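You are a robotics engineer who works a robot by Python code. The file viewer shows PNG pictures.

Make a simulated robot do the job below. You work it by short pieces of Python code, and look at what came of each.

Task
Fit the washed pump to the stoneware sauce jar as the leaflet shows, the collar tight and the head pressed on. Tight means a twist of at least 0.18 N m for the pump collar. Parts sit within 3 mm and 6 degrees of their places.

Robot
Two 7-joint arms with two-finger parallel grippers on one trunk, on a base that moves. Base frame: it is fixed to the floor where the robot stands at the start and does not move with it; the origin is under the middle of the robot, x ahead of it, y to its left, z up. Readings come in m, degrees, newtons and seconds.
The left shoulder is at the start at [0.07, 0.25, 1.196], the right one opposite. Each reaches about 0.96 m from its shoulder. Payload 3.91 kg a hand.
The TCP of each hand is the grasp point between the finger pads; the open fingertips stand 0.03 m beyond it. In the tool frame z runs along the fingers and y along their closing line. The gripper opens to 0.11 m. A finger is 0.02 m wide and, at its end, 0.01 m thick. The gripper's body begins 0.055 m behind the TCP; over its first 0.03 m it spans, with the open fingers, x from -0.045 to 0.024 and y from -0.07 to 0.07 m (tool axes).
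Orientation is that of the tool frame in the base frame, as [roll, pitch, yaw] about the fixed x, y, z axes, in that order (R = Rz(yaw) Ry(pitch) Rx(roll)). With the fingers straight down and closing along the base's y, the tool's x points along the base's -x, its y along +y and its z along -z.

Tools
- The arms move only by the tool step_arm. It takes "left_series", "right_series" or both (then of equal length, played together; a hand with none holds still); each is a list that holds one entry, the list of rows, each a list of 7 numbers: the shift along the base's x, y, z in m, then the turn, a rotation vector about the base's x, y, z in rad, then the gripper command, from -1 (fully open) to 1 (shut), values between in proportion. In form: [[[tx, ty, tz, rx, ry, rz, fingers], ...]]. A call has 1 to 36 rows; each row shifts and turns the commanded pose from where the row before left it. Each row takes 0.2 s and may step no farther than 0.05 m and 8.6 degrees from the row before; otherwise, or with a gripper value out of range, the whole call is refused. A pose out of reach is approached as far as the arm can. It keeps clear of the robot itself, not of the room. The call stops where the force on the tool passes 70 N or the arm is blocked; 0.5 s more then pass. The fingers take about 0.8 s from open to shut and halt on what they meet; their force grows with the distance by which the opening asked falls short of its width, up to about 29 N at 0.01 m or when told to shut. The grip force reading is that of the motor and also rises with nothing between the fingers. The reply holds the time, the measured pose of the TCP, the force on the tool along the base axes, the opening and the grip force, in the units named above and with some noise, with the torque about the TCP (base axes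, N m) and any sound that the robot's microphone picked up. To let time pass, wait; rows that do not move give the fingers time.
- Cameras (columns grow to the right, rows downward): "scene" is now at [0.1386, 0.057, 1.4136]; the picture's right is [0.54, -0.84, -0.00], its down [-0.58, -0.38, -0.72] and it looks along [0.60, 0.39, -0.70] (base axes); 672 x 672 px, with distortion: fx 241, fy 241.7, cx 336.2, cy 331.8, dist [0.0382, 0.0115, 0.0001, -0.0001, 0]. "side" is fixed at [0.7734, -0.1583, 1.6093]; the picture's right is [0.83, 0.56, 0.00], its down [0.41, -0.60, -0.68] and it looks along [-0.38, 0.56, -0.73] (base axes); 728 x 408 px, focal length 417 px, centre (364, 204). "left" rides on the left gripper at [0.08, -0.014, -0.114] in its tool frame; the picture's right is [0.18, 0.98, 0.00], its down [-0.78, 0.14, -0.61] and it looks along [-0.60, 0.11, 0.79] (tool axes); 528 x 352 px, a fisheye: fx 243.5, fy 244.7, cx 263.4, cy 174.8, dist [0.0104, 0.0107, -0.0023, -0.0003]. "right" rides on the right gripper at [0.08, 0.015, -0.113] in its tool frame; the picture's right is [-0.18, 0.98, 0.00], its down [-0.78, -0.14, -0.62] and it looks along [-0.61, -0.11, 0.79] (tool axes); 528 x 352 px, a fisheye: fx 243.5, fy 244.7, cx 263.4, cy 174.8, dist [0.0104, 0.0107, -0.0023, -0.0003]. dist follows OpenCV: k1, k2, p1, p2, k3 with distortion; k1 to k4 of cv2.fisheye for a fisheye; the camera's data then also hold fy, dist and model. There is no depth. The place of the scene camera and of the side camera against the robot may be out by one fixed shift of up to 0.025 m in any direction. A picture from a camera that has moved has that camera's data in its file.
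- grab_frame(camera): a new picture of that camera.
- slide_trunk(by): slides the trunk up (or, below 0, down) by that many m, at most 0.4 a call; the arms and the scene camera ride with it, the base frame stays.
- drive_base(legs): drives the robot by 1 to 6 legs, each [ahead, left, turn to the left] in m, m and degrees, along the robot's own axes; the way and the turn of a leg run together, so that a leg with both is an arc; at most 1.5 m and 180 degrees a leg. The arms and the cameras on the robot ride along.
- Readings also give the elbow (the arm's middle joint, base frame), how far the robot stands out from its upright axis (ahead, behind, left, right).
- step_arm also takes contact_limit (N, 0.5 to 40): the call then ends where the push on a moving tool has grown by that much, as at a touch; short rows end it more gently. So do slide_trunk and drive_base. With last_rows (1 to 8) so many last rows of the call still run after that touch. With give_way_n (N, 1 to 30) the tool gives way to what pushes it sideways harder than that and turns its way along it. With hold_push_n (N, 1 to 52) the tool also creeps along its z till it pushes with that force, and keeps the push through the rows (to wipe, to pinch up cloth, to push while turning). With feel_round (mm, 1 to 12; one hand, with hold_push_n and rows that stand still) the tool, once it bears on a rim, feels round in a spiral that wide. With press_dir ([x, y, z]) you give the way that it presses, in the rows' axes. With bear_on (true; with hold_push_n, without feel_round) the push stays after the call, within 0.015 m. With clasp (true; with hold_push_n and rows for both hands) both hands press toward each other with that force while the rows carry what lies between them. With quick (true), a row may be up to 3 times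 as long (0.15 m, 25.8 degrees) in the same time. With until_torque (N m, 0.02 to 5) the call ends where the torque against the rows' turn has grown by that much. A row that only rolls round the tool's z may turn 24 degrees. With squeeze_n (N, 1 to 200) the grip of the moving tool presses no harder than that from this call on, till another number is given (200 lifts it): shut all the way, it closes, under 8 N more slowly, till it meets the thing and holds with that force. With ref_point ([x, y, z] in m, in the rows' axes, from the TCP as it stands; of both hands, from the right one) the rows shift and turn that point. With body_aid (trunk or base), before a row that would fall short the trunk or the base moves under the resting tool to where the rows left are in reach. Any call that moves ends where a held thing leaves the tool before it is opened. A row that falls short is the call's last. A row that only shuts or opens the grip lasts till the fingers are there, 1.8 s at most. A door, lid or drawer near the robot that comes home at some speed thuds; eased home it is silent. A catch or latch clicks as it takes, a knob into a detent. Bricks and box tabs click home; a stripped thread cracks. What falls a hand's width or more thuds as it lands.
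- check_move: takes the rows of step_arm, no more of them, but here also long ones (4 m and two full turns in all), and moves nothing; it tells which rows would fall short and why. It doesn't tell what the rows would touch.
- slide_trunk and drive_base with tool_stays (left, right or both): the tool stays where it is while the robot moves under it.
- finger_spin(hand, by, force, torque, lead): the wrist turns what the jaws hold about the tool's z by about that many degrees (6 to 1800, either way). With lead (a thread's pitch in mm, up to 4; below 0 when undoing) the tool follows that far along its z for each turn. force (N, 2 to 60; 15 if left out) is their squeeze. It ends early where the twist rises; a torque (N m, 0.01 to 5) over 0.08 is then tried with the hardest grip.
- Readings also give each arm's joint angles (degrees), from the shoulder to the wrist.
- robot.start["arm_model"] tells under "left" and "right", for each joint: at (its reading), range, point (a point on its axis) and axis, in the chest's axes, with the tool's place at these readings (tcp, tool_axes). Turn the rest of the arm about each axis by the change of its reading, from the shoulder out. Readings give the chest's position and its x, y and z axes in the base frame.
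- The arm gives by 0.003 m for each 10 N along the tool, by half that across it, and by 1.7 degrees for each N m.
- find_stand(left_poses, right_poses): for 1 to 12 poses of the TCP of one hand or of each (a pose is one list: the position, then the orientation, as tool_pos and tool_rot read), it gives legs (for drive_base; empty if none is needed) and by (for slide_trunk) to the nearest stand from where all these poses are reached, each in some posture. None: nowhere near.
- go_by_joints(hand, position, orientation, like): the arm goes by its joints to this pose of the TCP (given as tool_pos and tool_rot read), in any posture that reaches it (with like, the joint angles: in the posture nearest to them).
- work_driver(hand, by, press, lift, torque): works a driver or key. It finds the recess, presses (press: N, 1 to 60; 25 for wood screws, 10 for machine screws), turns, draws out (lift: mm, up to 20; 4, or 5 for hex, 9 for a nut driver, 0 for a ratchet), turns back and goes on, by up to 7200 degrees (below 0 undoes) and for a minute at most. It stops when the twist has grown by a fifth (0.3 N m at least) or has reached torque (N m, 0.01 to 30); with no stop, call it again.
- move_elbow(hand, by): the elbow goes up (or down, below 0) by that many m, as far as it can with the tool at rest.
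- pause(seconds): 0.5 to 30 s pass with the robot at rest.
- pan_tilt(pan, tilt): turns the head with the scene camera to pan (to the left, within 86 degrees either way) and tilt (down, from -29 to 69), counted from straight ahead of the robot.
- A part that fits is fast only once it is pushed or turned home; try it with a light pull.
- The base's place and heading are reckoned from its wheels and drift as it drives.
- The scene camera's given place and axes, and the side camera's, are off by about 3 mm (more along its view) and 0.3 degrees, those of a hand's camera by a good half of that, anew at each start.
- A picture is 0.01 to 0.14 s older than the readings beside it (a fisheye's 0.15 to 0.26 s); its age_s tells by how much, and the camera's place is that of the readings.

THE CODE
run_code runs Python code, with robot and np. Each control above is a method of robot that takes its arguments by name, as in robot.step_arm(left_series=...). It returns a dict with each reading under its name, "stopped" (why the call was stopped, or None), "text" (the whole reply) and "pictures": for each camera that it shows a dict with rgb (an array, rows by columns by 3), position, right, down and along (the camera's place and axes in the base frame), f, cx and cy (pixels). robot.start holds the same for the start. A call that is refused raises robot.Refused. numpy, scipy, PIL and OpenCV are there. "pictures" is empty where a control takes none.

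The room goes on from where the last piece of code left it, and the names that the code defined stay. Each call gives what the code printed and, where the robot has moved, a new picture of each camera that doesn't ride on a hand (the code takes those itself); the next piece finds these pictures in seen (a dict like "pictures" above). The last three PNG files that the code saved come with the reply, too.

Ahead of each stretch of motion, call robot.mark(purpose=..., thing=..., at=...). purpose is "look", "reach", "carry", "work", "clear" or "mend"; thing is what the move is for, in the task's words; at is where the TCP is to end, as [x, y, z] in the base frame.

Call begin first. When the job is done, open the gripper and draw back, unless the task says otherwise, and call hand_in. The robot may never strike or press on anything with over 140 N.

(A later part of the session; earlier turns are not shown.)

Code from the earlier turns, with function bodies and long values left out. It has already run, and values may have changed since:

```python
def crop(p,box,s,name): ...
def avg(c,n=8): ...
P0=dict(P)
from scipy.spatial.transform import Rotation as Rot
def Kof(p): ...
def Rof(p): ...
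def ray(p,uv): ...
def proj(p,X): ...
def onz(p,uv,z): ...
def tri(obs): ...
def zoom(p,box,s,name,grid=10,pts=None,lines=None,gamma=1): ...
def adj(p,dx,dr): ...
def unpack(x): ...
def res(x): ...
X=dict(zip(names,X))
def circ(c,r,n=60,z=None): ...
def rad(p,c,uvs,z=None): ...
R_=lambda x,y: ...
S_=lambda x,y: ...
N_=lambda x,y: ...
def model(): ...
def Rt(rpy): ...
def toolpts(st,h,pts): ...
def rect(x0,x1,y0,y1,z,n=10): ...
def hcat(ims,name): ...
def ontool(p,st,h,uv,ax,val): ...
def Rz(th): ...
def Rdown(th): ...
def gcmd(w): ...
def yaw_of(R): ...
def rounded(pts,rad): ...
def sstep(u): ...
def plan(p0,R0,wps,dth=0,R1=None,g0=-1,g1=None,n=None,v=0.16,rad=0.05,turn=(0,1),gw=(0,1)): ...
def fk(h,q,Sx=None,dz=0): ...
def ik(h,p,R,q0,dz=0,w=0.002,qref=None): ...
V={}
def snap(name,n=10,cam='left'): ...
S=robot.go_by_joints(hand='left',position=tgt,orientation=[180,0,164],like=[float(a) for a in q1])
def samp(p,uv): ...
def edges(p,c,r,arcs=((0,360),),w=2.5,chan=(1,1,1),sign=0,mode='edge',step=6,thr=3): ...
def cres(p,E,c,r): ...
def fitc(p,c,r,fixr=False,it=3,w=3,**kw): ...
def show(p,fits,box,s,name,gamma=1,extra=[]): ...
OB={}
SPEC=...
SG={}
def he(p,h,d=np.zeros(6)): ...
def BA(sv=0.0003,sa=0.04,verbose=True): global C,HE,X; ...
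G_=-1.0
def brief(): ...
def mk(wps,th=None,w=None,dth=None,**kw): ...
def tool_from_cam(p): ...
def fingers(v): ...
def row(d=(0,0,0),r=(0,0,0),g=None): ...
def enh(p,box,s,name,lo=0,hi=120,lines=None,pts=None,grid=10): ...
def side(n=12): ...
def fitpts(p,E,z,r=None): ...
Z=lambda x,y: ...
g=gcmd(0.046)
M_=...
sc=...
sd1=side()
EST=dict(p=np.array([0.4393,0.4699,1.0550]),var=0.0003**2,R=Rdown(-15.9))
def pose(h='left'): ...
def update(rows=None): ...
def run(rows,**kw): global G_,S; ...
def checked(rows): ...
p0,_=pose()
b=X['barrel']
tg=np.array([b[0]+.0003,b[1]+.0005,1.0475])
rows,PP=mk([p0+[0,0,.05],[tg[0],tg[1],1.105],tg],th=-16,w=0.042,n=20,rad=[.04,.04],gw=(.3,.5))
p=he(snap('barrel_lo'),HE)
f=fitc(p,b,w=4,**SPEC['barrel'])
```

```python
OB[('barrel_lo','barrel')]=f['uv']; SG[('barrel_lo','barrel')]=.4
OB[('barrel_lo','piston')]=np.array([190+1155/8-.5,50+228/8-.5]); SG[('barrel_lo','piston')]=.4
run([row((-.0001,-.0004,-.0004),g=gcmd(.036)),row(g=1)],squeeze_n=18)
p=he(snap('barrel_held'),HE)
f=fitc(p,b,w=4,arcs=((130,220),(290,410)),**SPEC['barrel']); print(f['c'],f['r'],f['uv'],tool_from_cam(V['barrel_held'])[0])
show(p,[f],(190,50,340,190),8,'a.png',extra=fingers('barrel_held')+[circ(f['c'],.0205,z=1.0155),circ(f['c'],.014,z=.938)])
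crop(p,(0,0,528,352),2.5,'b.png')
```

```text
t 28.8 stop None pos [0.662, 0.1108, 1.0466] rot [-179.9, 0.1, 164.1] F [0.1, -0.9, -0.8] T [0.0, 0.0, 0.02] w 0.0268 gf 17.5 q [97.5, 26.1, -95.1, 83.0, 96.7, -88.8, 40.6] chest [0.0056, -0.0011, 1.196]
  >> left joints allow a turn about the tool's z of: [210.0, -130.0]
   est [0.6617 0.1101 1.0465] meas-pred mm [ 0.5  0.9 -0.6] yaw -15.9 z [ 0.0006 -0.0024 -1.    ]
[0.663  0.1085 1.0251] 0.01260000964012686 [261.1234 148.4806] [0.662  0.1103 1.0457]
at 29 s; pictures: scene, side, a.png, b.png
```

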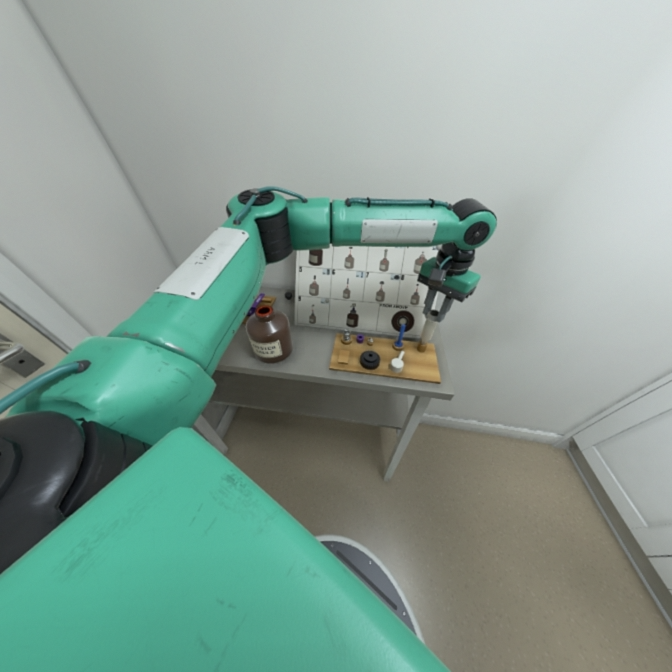

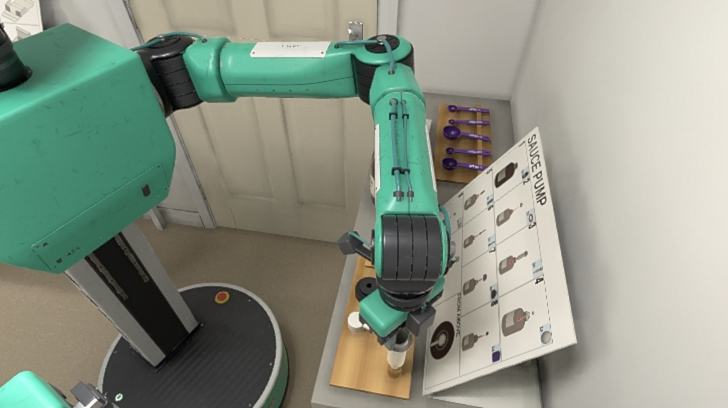

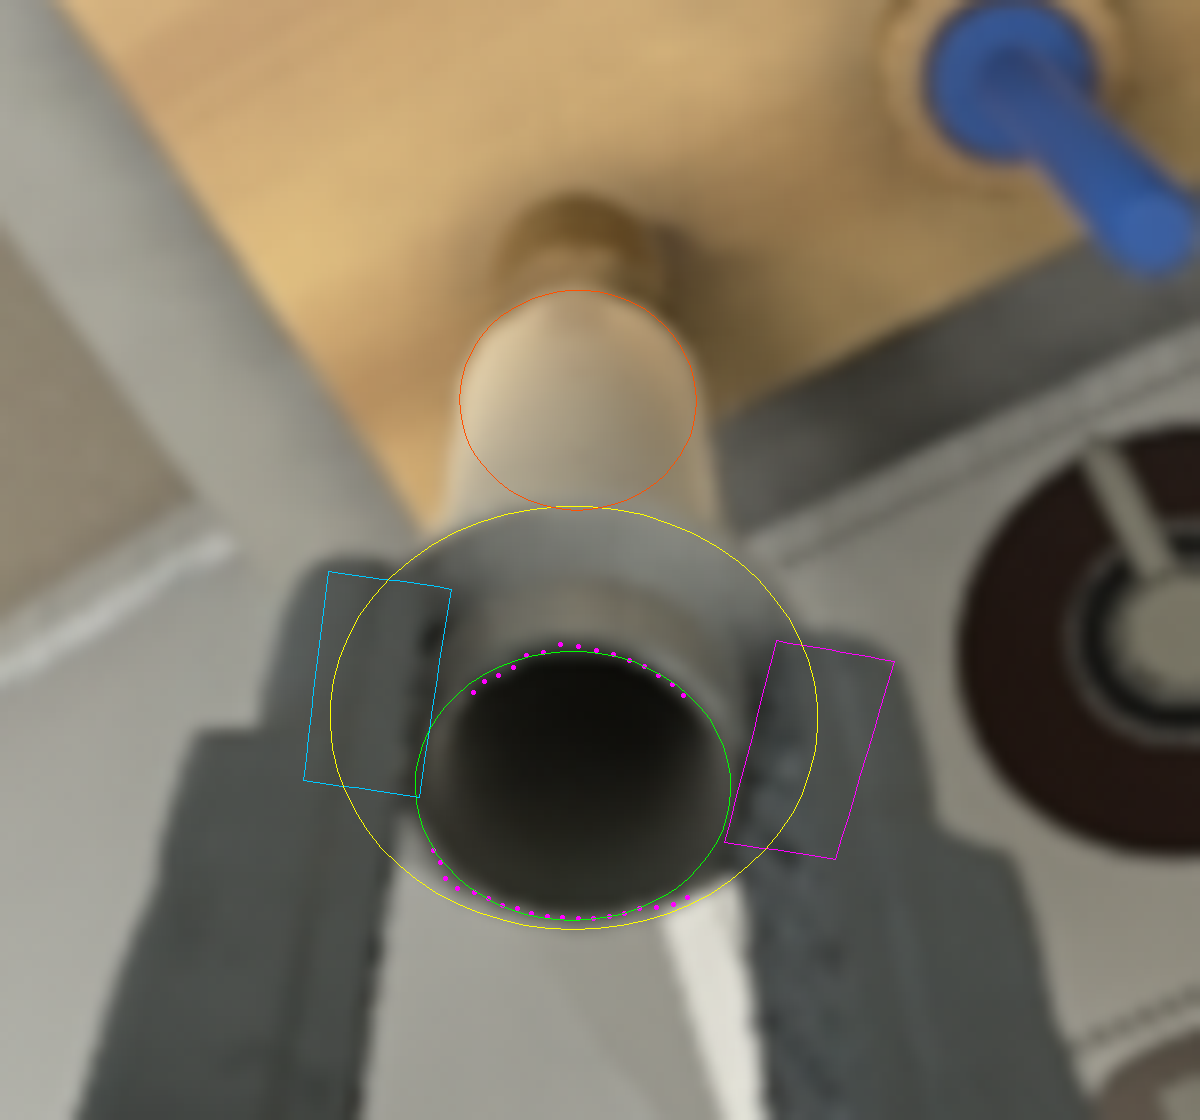

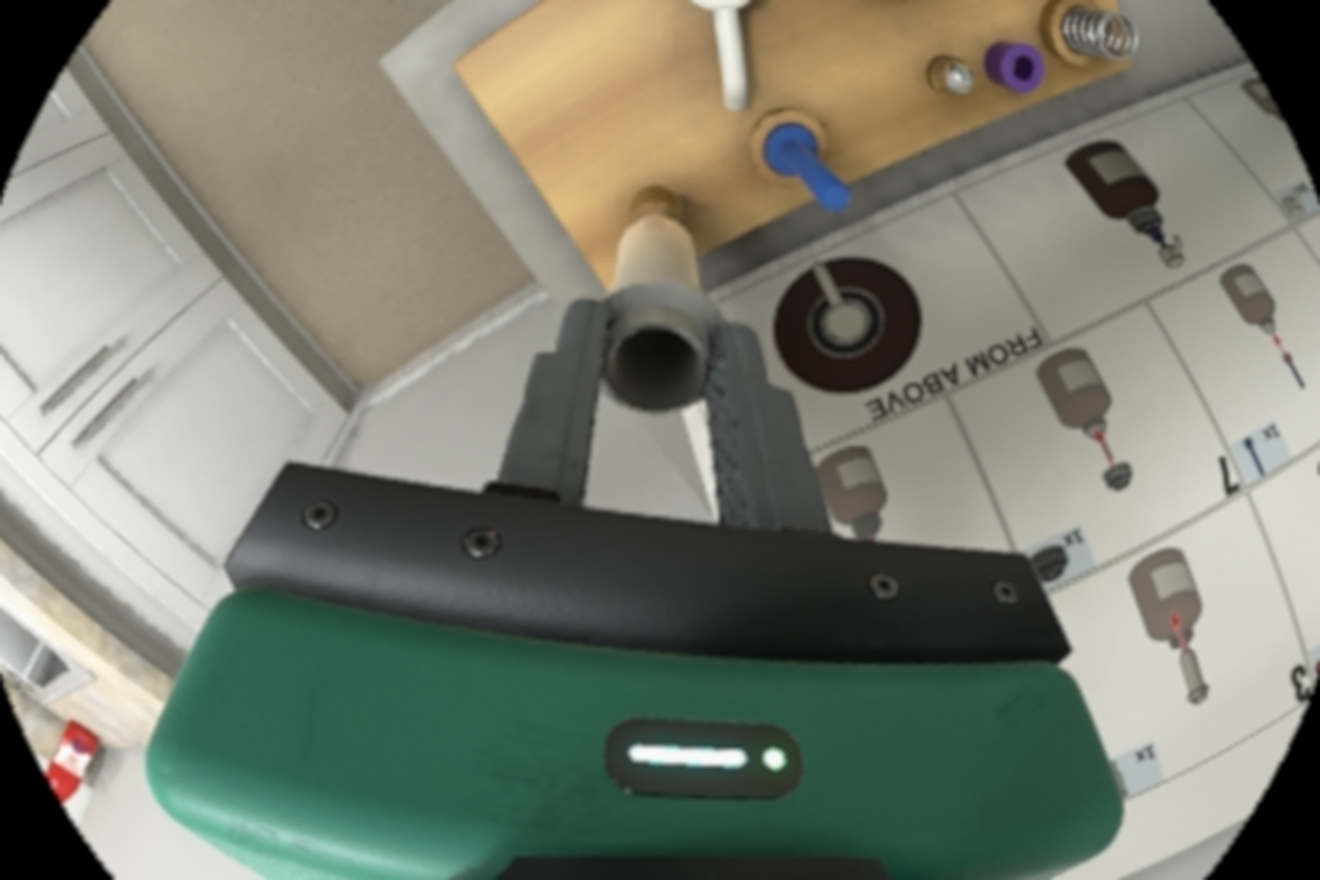

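```python
p0,_=pose(); JT=np.array([0.4388,0.4699])
rows,PP=mk([p0+[0,0,.12],[0.52,0.34,1.215],[*JT,1.215],[*JT,1.143]],th=-16,n=27,rad=[.08,.08,.028])
print(PP)
checked(rows)
robot.mark(purpose='carry',thing='pump barrel into the jar',at=[0.4388,0.4699,1.06])
run(rows)
p=he(snap('barrel_jar'),HE); t,R=tool_from_cam(V['barrel_jar'])
sd1=side()
M_=[circ(X['gask'],.017),circ(t+[0,-.001,-.1085],.014)]
hcat([show(p,[],(222,60,302,170),10,None,extra=M_),show(sd1,[],(370,85,425,170),13,None,extra=M_)],'a.png')
```

```text
[[0.6617 0.1101 1.0465]
 [0.6617 0.1101 1.0488]
 [0.6617 0.1101 1.0556]
 [0.6617 0.1101 1.0665]
 [0.6617 0.1101 1.0811]
 [0.6614 0.1105 1.0992]
 [0.6595 0.1136 1.1199]
 [0.6546 0.1216 1.1416]
 [0.6455 0.1364 1.1608]
 [0.6327 0.1572 1.1743]
 [0.6177 0.1815 1.1816]
 [0.6017 0.2074 1.187 ]
 [0.5853 0.234  1.1926]
 [0.5687 0.261  1.1983]
 [0.5519 0.2883 1.2039]
 [0.5351 0.3154 1.2084]
 [0.5184 0.3423 1.2118]
 [0.5022 0.3684 1.2139]
 [0.4865 0.3935 1.2149]
 [0.4717 0.4173 1.215 ]
 [0.4579 0.4393 1.215 ]
 [0.4456 0.4591 1.212 ]
 [0.4392 0.4692 1.1957]
 [0.4388 0.4699 1.1777]
 [0.4388 0.4699 1.163 ]
 [0.4388 0.4699 1.1521]
 [0.4388 0.4699 1.1453]
 [0.4388 0.4699 1.143 ]]
t 35.1 stop None pos [0.4373, 0.4699, 1.1428] rot [179.8, -0.1, 163.6] F [0.3, -0.1, -0.1] T [-0.02, 0.02, 0.02] w 0.0268 gf 17.2 q [109.4, 83.8, -88.4, 115.3, 101.0, -107.8, 16.9] chest [0.0043, 0.001, 1.1952]
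  >> left joints allow a turn about the tool's z of: [190.0, -150.0]
   est [0.438  0.47   1.1423] meas-pred mm [-1.   0.1 -1. ] yaw -16.2 z [-0.0004  0.0011 -1.    ]
at 35 s; pictures: scene, side, a.png
```

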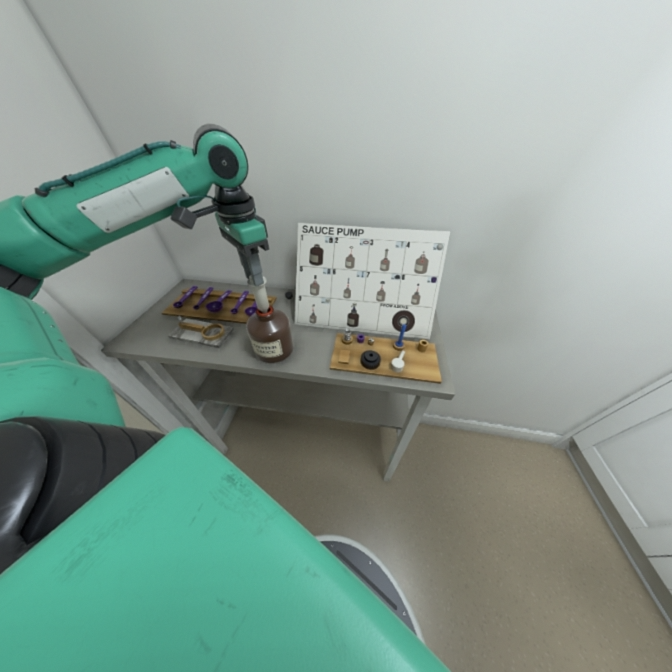

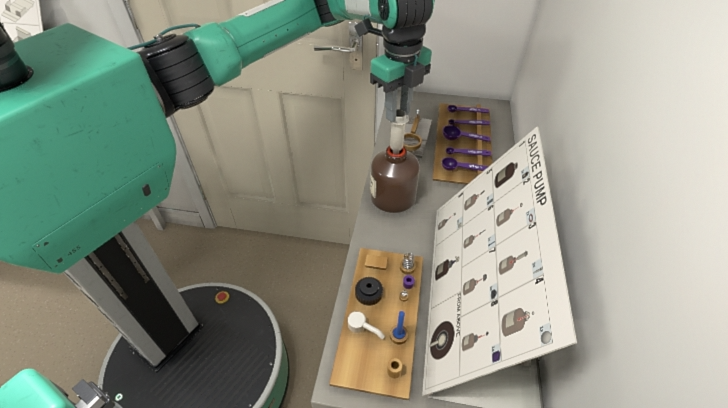

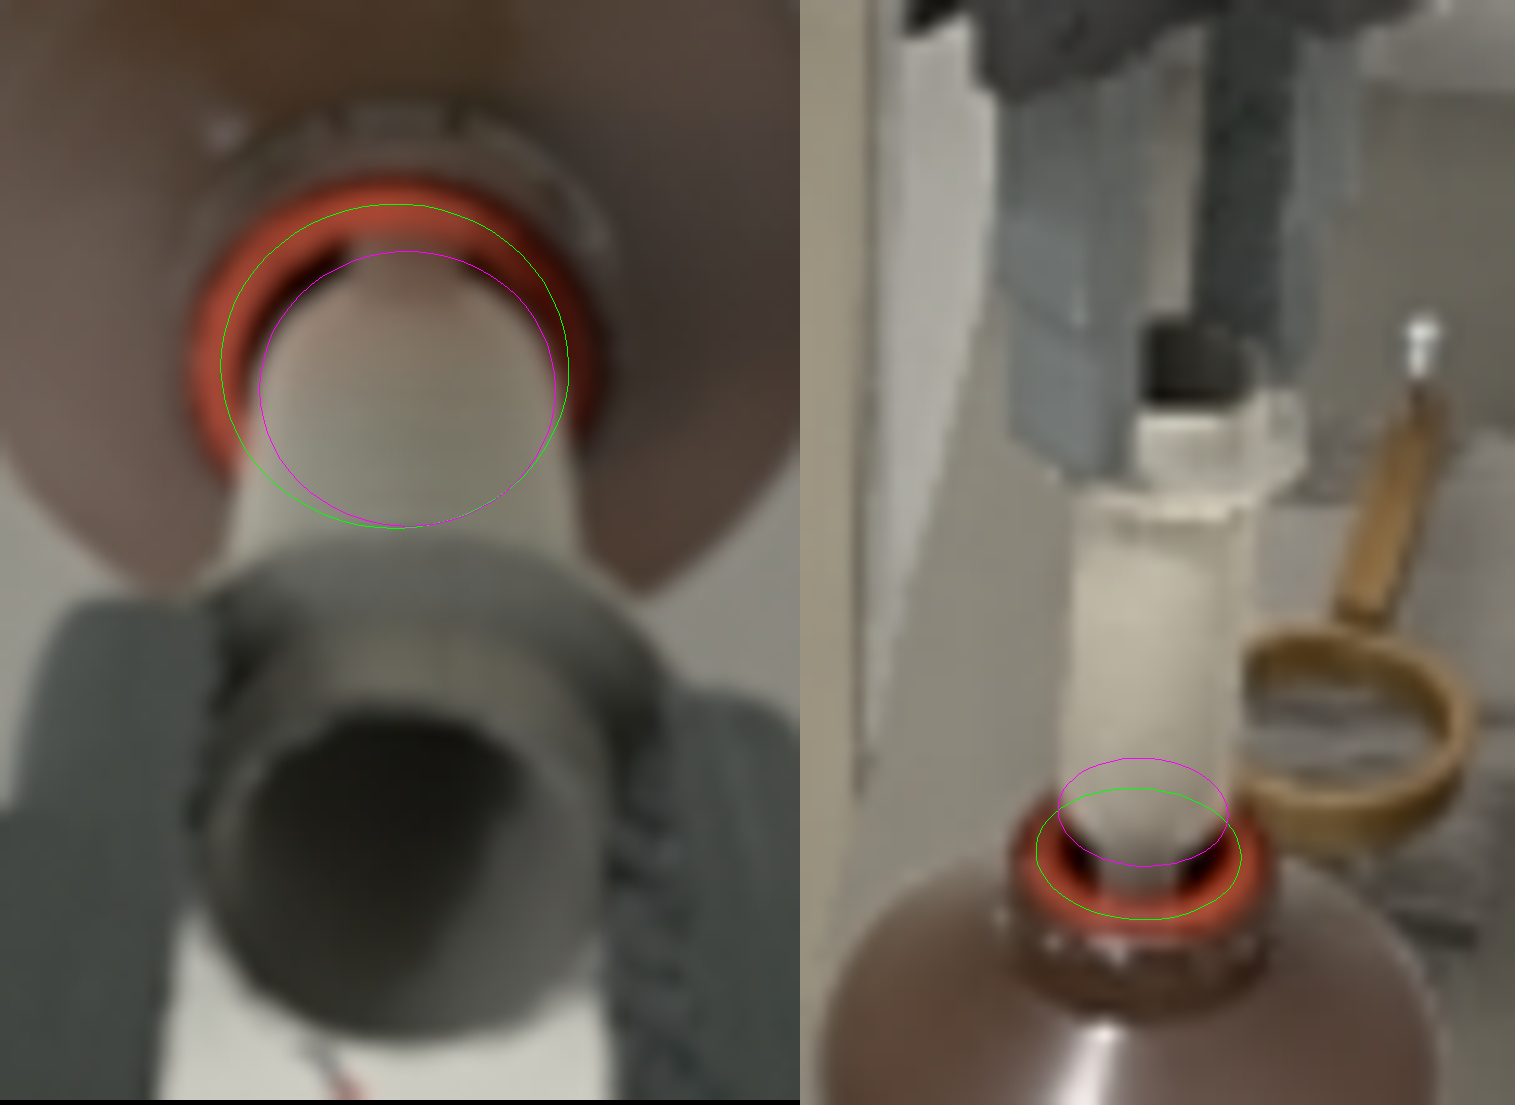

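```python
f=fitc(p,X['gask'],w=3,arcs=((80,275),),**SPEC['ring']); print(f['c'],f['r'])
OB[('barrel_jar','gask')]=f['uv']; SG[('barrel_jar','gask')]=.35
rows=[row((0,-.0007,-.003)),row((0,0,-.004))]+[row((0,0,-.005)) for _ in range(14)]+[row((0,0,-.0025))]+[row((0,0,-.001)) for _ in range(8)]
run(rows,contact_limit=4)
p=he(snap('barrel_in'),HE); sd1=side()
hcat([show(p,[],(212,75,312,180),9,None),show(sd1,[],(372,115,422,175),16,None)],'a.png')
```

```text
[0.4396 0.4677 1.025 ] 0.0174683890384983
t 37.1 stop stopped in row 8 (left hand): the force on the tool changed by as much as was asked; the commanded pose now lies on the row's line, as far along as the tool got pos [0.4387, 0.4686, 1.118] rot [179.7, -0.2, 163.7] F [0.3, 0.4, 0.4] T [0.13, -0.01, 0.02] w 0.0268 gf 17.4 q [106.7, 84.5, -89.3, 116.7, 99.1, -104.9, 17.0] chest [0.0046, 0.0013, 1.1951]
  >> left joints allow a turn about the tool's z of: [190.0, -150.0]
  >> stopped in row 8 (left hand): the force on the tool changed by as much as was asked; the commanded pose now lies on the row's line, as far along as the tool got
   est [0.4384 0.4688 1.1176] meas-pred mm [ 0.6 -0.8 62.8] yaw -16.26 z [-0.0016  0.0036 -1.    ]
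at 37 s; pictures: scene, side, a.png
```

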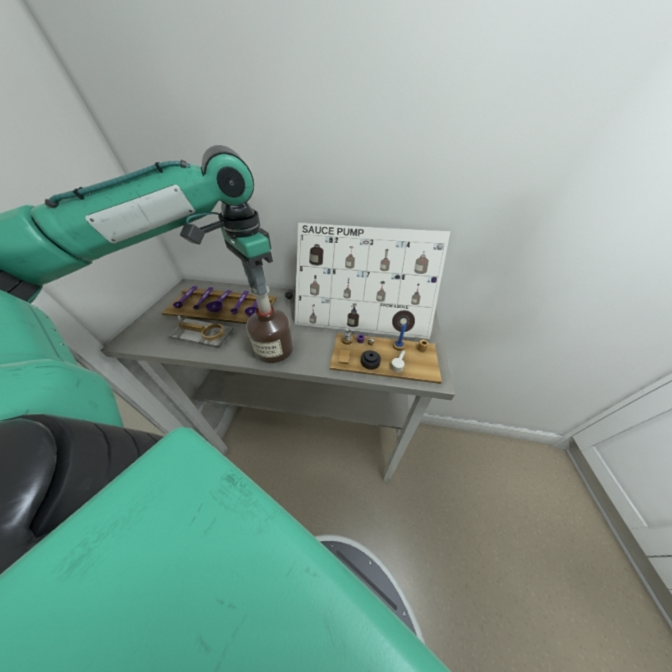

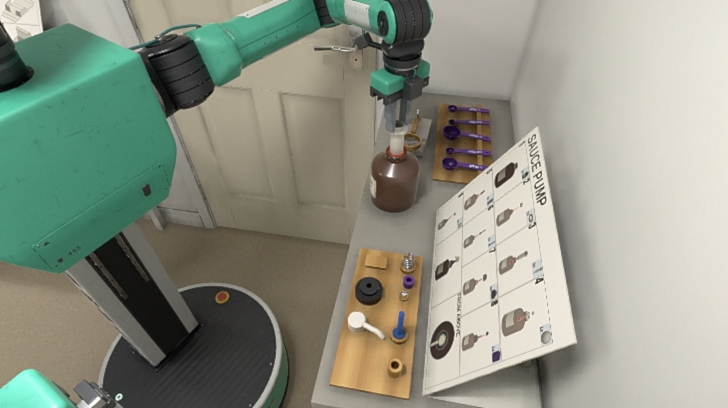

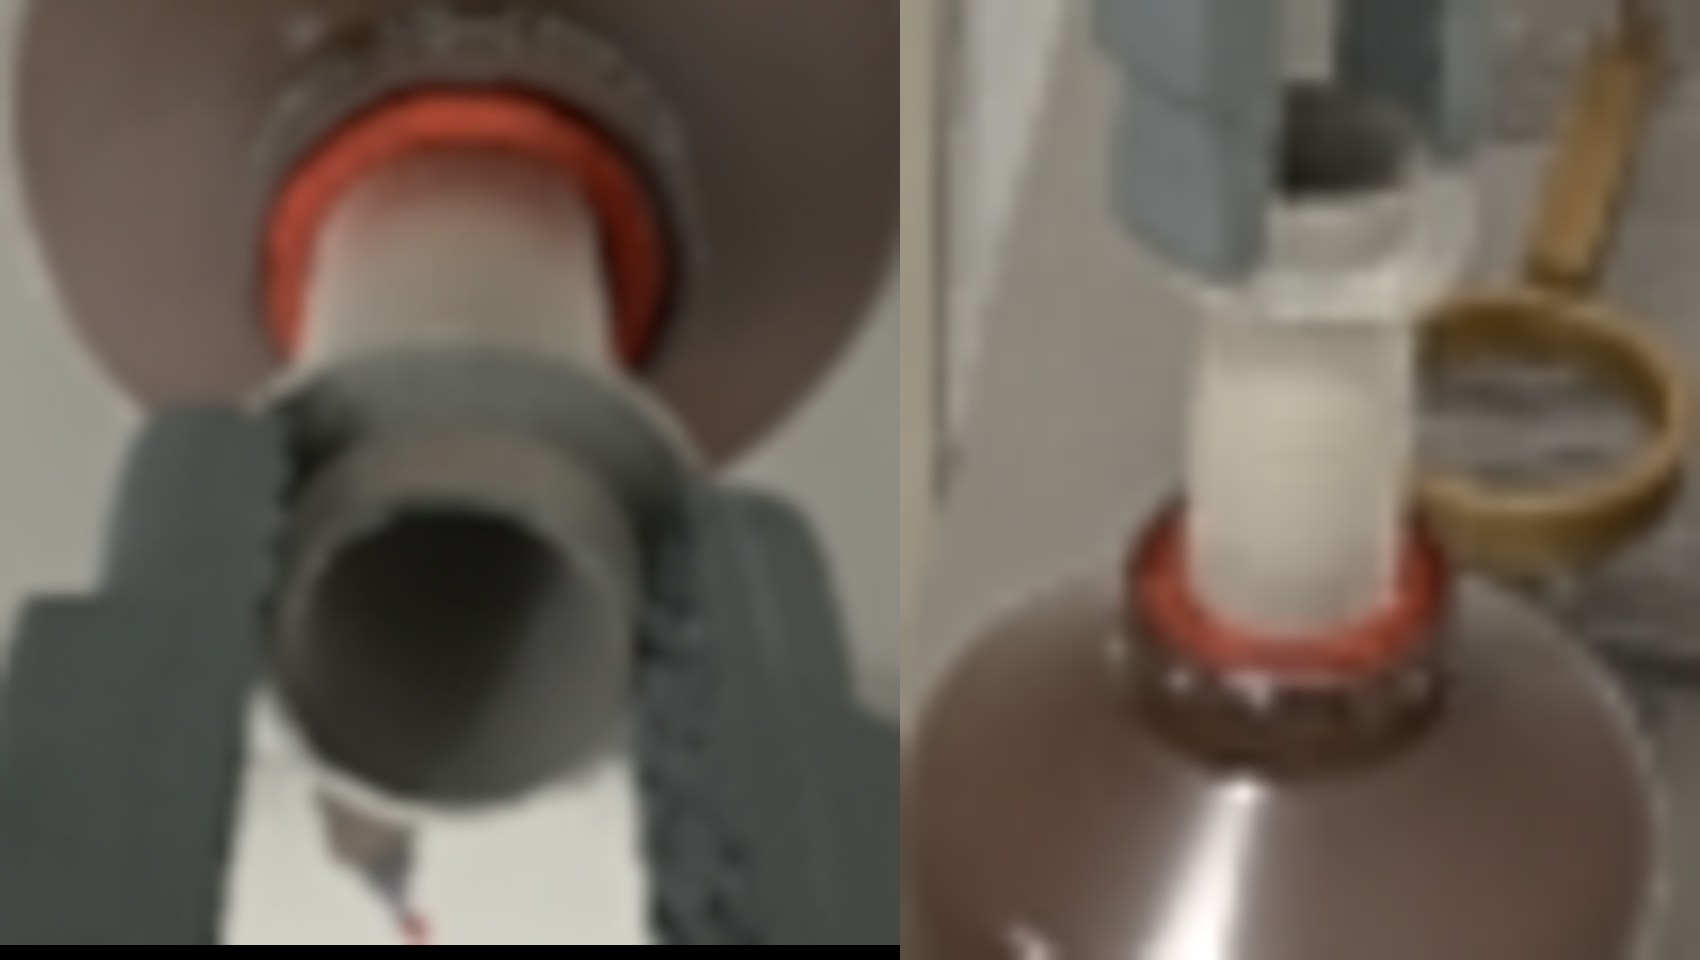

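```python
p=he(V['barrel_in'],HE); q=he(V['barrel_jar'],HE)
f=fitc(p,X['gask'],w=3,arcs=((80,275),),**SPEC['ring']); print(f['c'],f['r'],tool_from_cam(V['barrel_in'])[0])
hcat([enh(q,(232,62,292,122),14,None,hi=200,grid=0),enh(p,(233,70,293,130),14,None,hi=200,grid=0)],'a.png')
def scene(n=12):
    ps=[robot.grab_frame(camera='scene')['pictures']['scene'] for _ in range(n)]
    q=adj(ps[-1],C['scene0']['position']-P0['scene']['position'],Rot.from_matrix(Rof(C['scene0'])@Rof(P0['scene']).T).as_rotvec())
    q['img']=np.mean([a['rgb'].astype(np.float32) for a in ps],0); q['rgb']=q['img'].round().astype(np.uint8); return q
sc=scene()
hcat([enh(sd1,(380,135,412,167),26,None,hi=220,grid=0),enh(sc,(250,294,280,324),28,None,hi=200,grid=0)],'b.png')
```

```text
[0.4394 0.4683 1.025 ] 0.017420092938841347 [0.4386 0.4684 1.1172]
at 37 s; pictures: a.png, b.png
```

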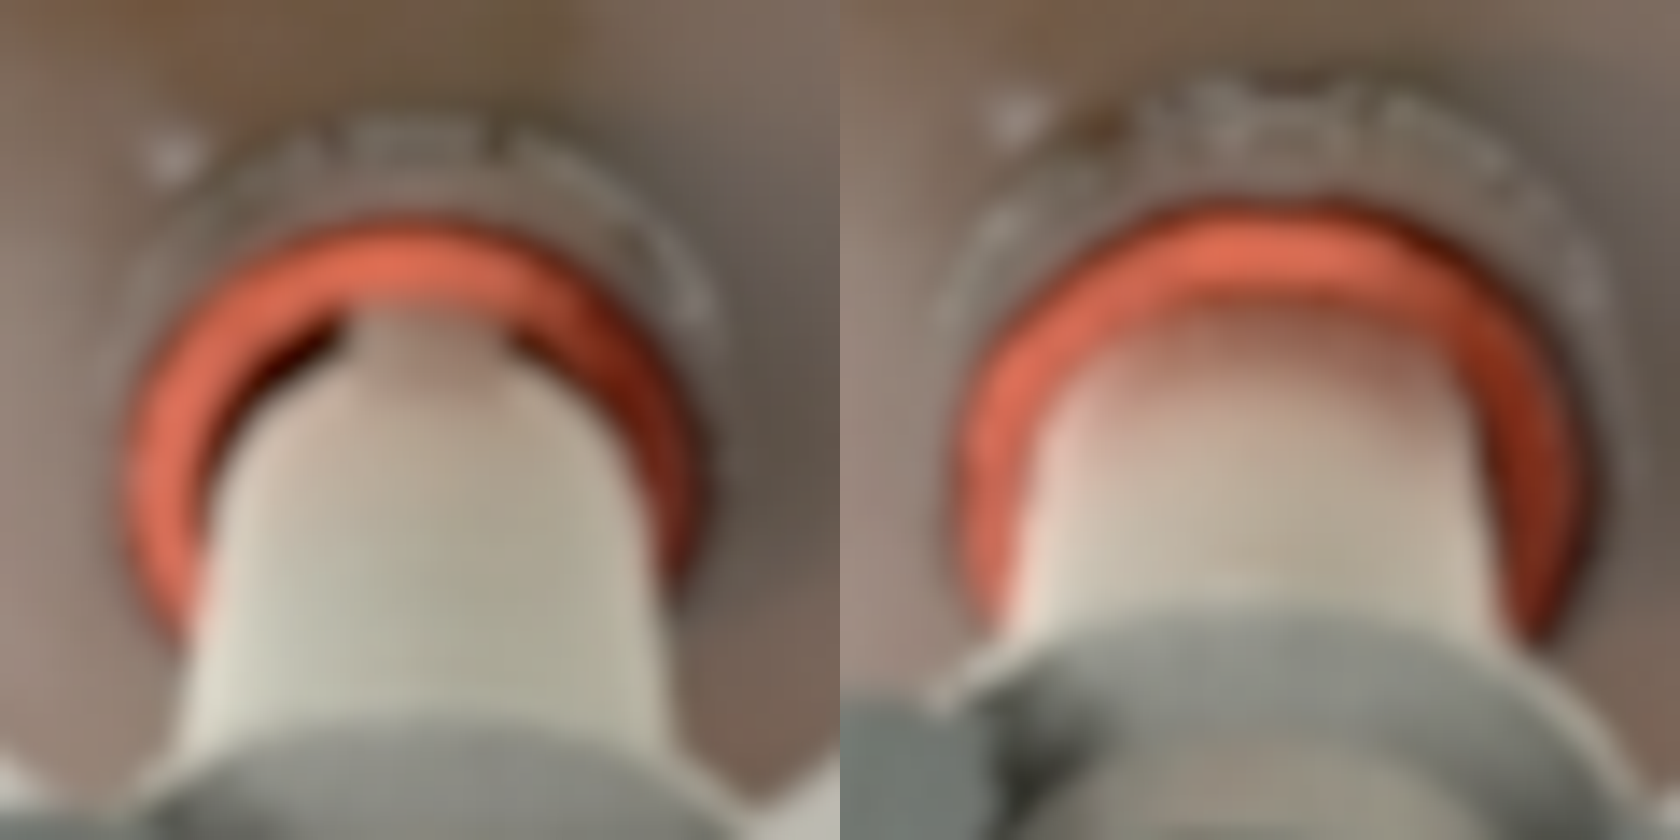

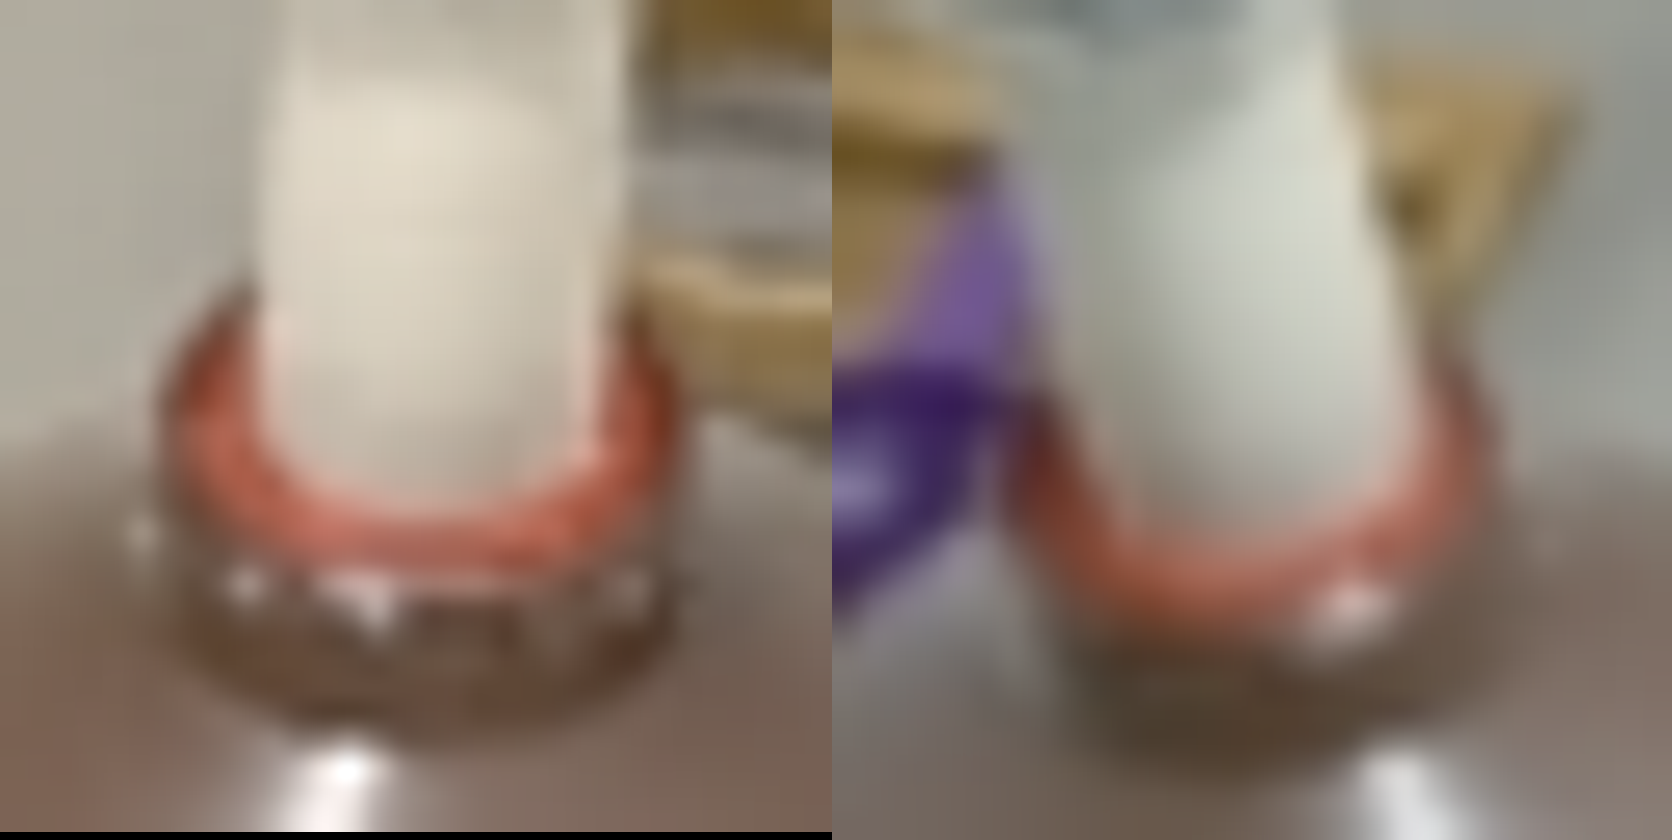

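```python
rows=[row((.0003,.0015,0)),row((0,0,-.003))]+[row((0,0,-.005)) for _ in range(10)]+[row((0,0,-.002))]+[row((0,0,-.001)) for _ in range(8)]
run(rows,contact_limit=5)
p=he(snap('barrel_in2'),HE); sd1=side()
hcat([show(p,[],(212,75,312,180),9,None),show(sd1,[],(372,115,422,175),16,None)],'a.png')
```

```text
t 41.4 stop stopped in row 19 (left hand): the force on the tool changed by as much as was asked; the commanded pose now lies on the row's line, as far along as the tool got pos [0.4384, 0.4694, 1.0602] rot [180.0, -0.2, 163.6] F [-0.3, -0.1, 1.5] T [0.0, 0.0, 0.03] w 0.027 gf 17.3 q [100.6, 86.3, -91.8, 118.4, 94.6, -97.3, 16.0] chest [0.0042, 0.001, 1.1952]
  >> left joints allow a turn about the tool's z of: [180.0, -150.0]
  >> stopped in row 19 (left hand): the force on the tool changed by as much as was asked; the commanded pose now lies on the row's line, as far along as the tool got
   est [0.4386 0.4698 1.0601] meas-pred mm [-0.2 -1.1  5.5] yaw -16.32 z [-0.0018  0.0027 -1.    ]
at 41 s; pictures: scene, side, a.png
```

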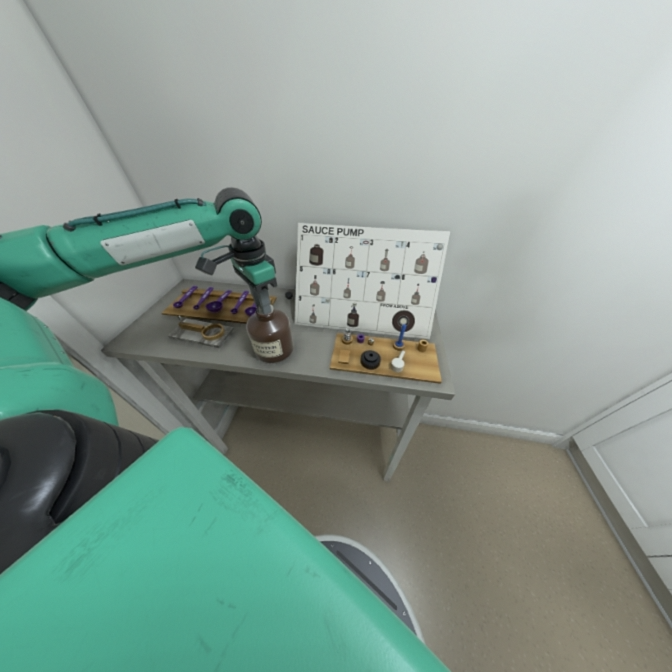

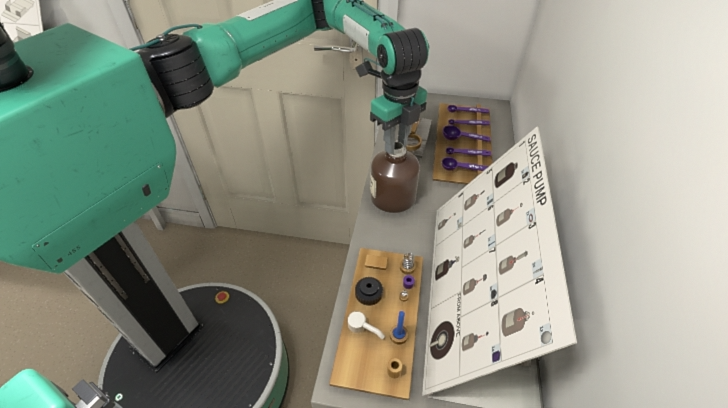

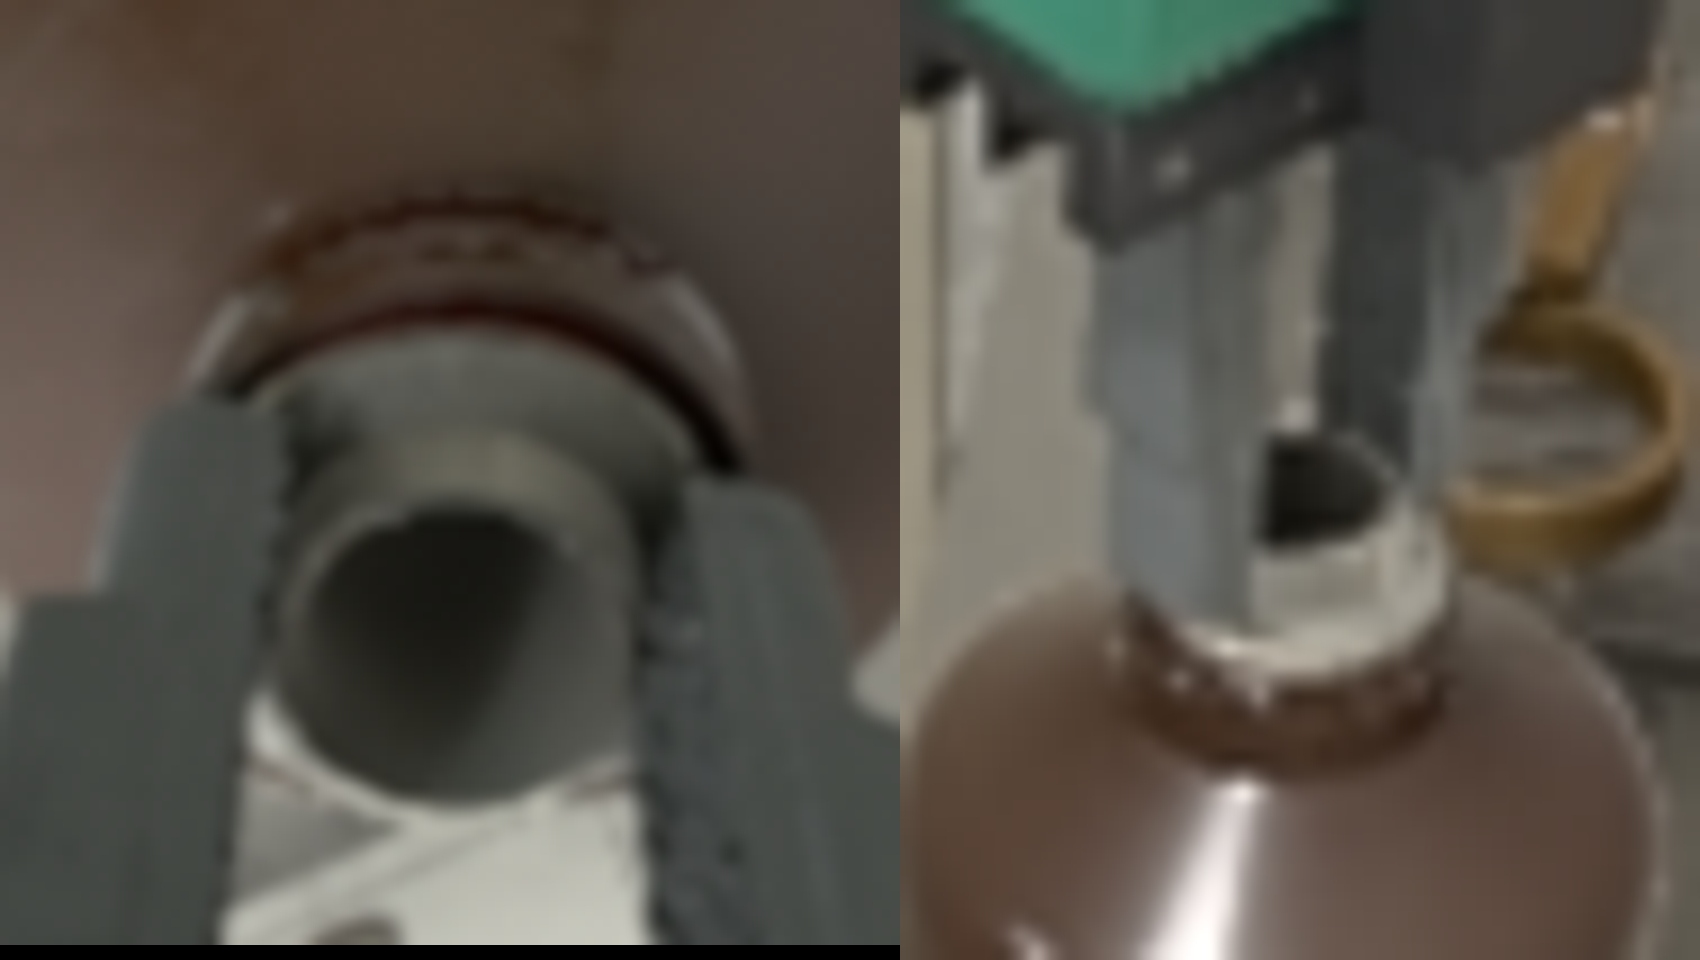

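```python
q=he(V['barrel_lo'],HE)
OB[('barrel_lo','purple')]=fitc(q,X['purple'],w=4,**SPEC['purple'])['uv']
OB[('barrel_in','gask')]=f['uv']; SG[('barrel_in','gask')]=.35
BA(sv=0.0006,sa=0.08)
def around(p,c,h=20,s=14,extra=[],**kw):
    u,v=np.round(proj(p,c)).astype(int); box=(u-h,v-h,u+h,v+h)
    return zoom(p,box,s,None,grid=10,lines=[proj(p,e) for e in extra],**kw)
def sph(p,c,r):
    d=np.array(c)-p['position']; d/=np.linalg.norm(d); a=np.cross(d,[0,0,1.]); a/=np.linalg.norm(a); b=np.cross(d,a); t=np.linspace(0,2*np.pi,50)
    return np.array(c)+r*(np.outer(np.cos(t),a)+np.outer(np.sin(t),b))
b=X['ball']
hcat([around(C[v],b,16,16,[sph(C[v],b,.0075),circ(b,.009,z=.8893),circ(b,.009,z=.8965)]) for v in ['ring_touch','ring_hi','barrel_lo']],'a.png')
b=X['spring']
hcat([around(C[v],b-[0,0,.02],26,11,[circ(b,.010),circ(b,.015,z=.8893),circ(b,.015,z=.8995)]) for v in ['ring_lo','ring_hi','barrel_lo']],'b.png')
```

```text
cost 21.4 HE mm [-0.6653 -1.1696  1.6431] deg [-0.1398  0.0387  0.1839] sd [1.003  1.0224 1.0665] [0.1122 0.0922 0.0888] shift [ 0.0018  0.0084 -0.0067]
   barrel_in [-0.   -0.23  0.01] [-0.01 -0.   -0.01] {'gask': [-0.1, 0.0]}
   barrel_jar [-0.02  0.11 -0.01] [0.01 0.   0.  ] {'gask': [0.0, -0.0]}
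   barrel_lo [ 0.15 -0.43 -0.52] [-0.06 -0.02 -0.02] {'barrel': [0.1, -0.0], 'piston': [-0.0, -0.1], 'purple': [-0.1, 0.1]}
   ring_hi [ 0.47 -0.26 -0.57] [-0.02 -0.02 -0.06] {'ring': [0.1, -0.0], 'head': [0.1, -0.1], 'collar': [0.0, 0.2], 'purple': [-0.2, 0.0], 'barrel': [-0.1, -0.1], 'FR': [0.0, 0.5], 'BR': [-0.2, -0.1], 'piston': [0.1, 0.4], 'ball': [0.0, -0.2], 'spring': [0.2, -0.0]}
   ring_jar [-0.59  0.07 -0.2 ] [-0.01  0.03  0.01] {'jar': [0.0, -0.1], 'collar': [0.0, 0.1], 'FL': [-0.6, -0.2]}
   ring_lo [-0.23  0.53 -0.15] [ 0.03 -0.    0.09] {'ring': [0.1, -0.0], 'head': [-0.1, 0.2], 'collar': [-0.1, -0.2], 'purple': [0.2, -0.0]}
   ring_rel [0.02 0.12 0.  ] [ 0.01 -0.    0.  ] {'gask': [0.0, 0.0]}
   ring_touch [-0.02 -0.1   1.05] [ 0.03 -0.01 -0.02] {'ring': [-0.1, -0.0], 'collar': [0.1, 0.1], 'purple': [0.0, -0.0]}
   start [ 0.2   0.1  -0.05] [ 0.06  0.   -0.03] {'ring': [0.1, 0.1], 'head': [0.0, -0.1], 'collar': [0.0, -0.2], 'spring': [-0.1, 0.2], 'FR': [0.0, -0.3], 'BL': [0.4, 0.3], 'FL': [0.2, -0.1], 'jar': [-0.1, 0.2], 'lfBL': [-0.2, -0.2], 'spoon': [0.2, 0.3]}
BL [0.5866 0.3477 0.8892] [1.5 1.6 2.1]
BR [0.7047 0.0849 0.8896] [1.5 1.3 2.2]
FL [0.4647 0.2935 0.8889] [1.4 1.4 1.8]
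FR [0.5824 0.0307 0.8894] [1.3 1.2 2.1]
ball [0.6021 0.2413 0.9033] [1.4 1.7 2.5]
barrel [0.6617 0.1088 1.0251] [1.2 1.  1.3]
collar [0.5412 0.2108 0.9186] [1.1 1.1 1.2]
gask [0.4411 0.4677 1.0208] [2.5 1.1 5. ]
head [0.56   0.1426 0.9124] [1.1 1.1 1.4]
jar [0.4393 0.4684 1.0231] [1.2 1.1 1.4]
lfBL [0.5486 0.4839 0.8874] [1.6 1.8 2.3]
lfTL [0.686  0.5462 1.1434] [1.8 2.9 2.4]
piston [0.6355 0.1681 0.972 ] [1.2 1.2 1.9]
purple [0.5951 0.2709 0.908 ] [1.1 1.2 1.3]
ring [0.5953 0.0798 0.8921] [1.2 1.1 1.5]
spoon [0.4556 0.7433 0.9103] [1.9 3.2 3.3]
spring [0.5734 0.3043 0.9304] [1.3 1.5 1.7]
at 41 s; pictures: a.png, b.png
```

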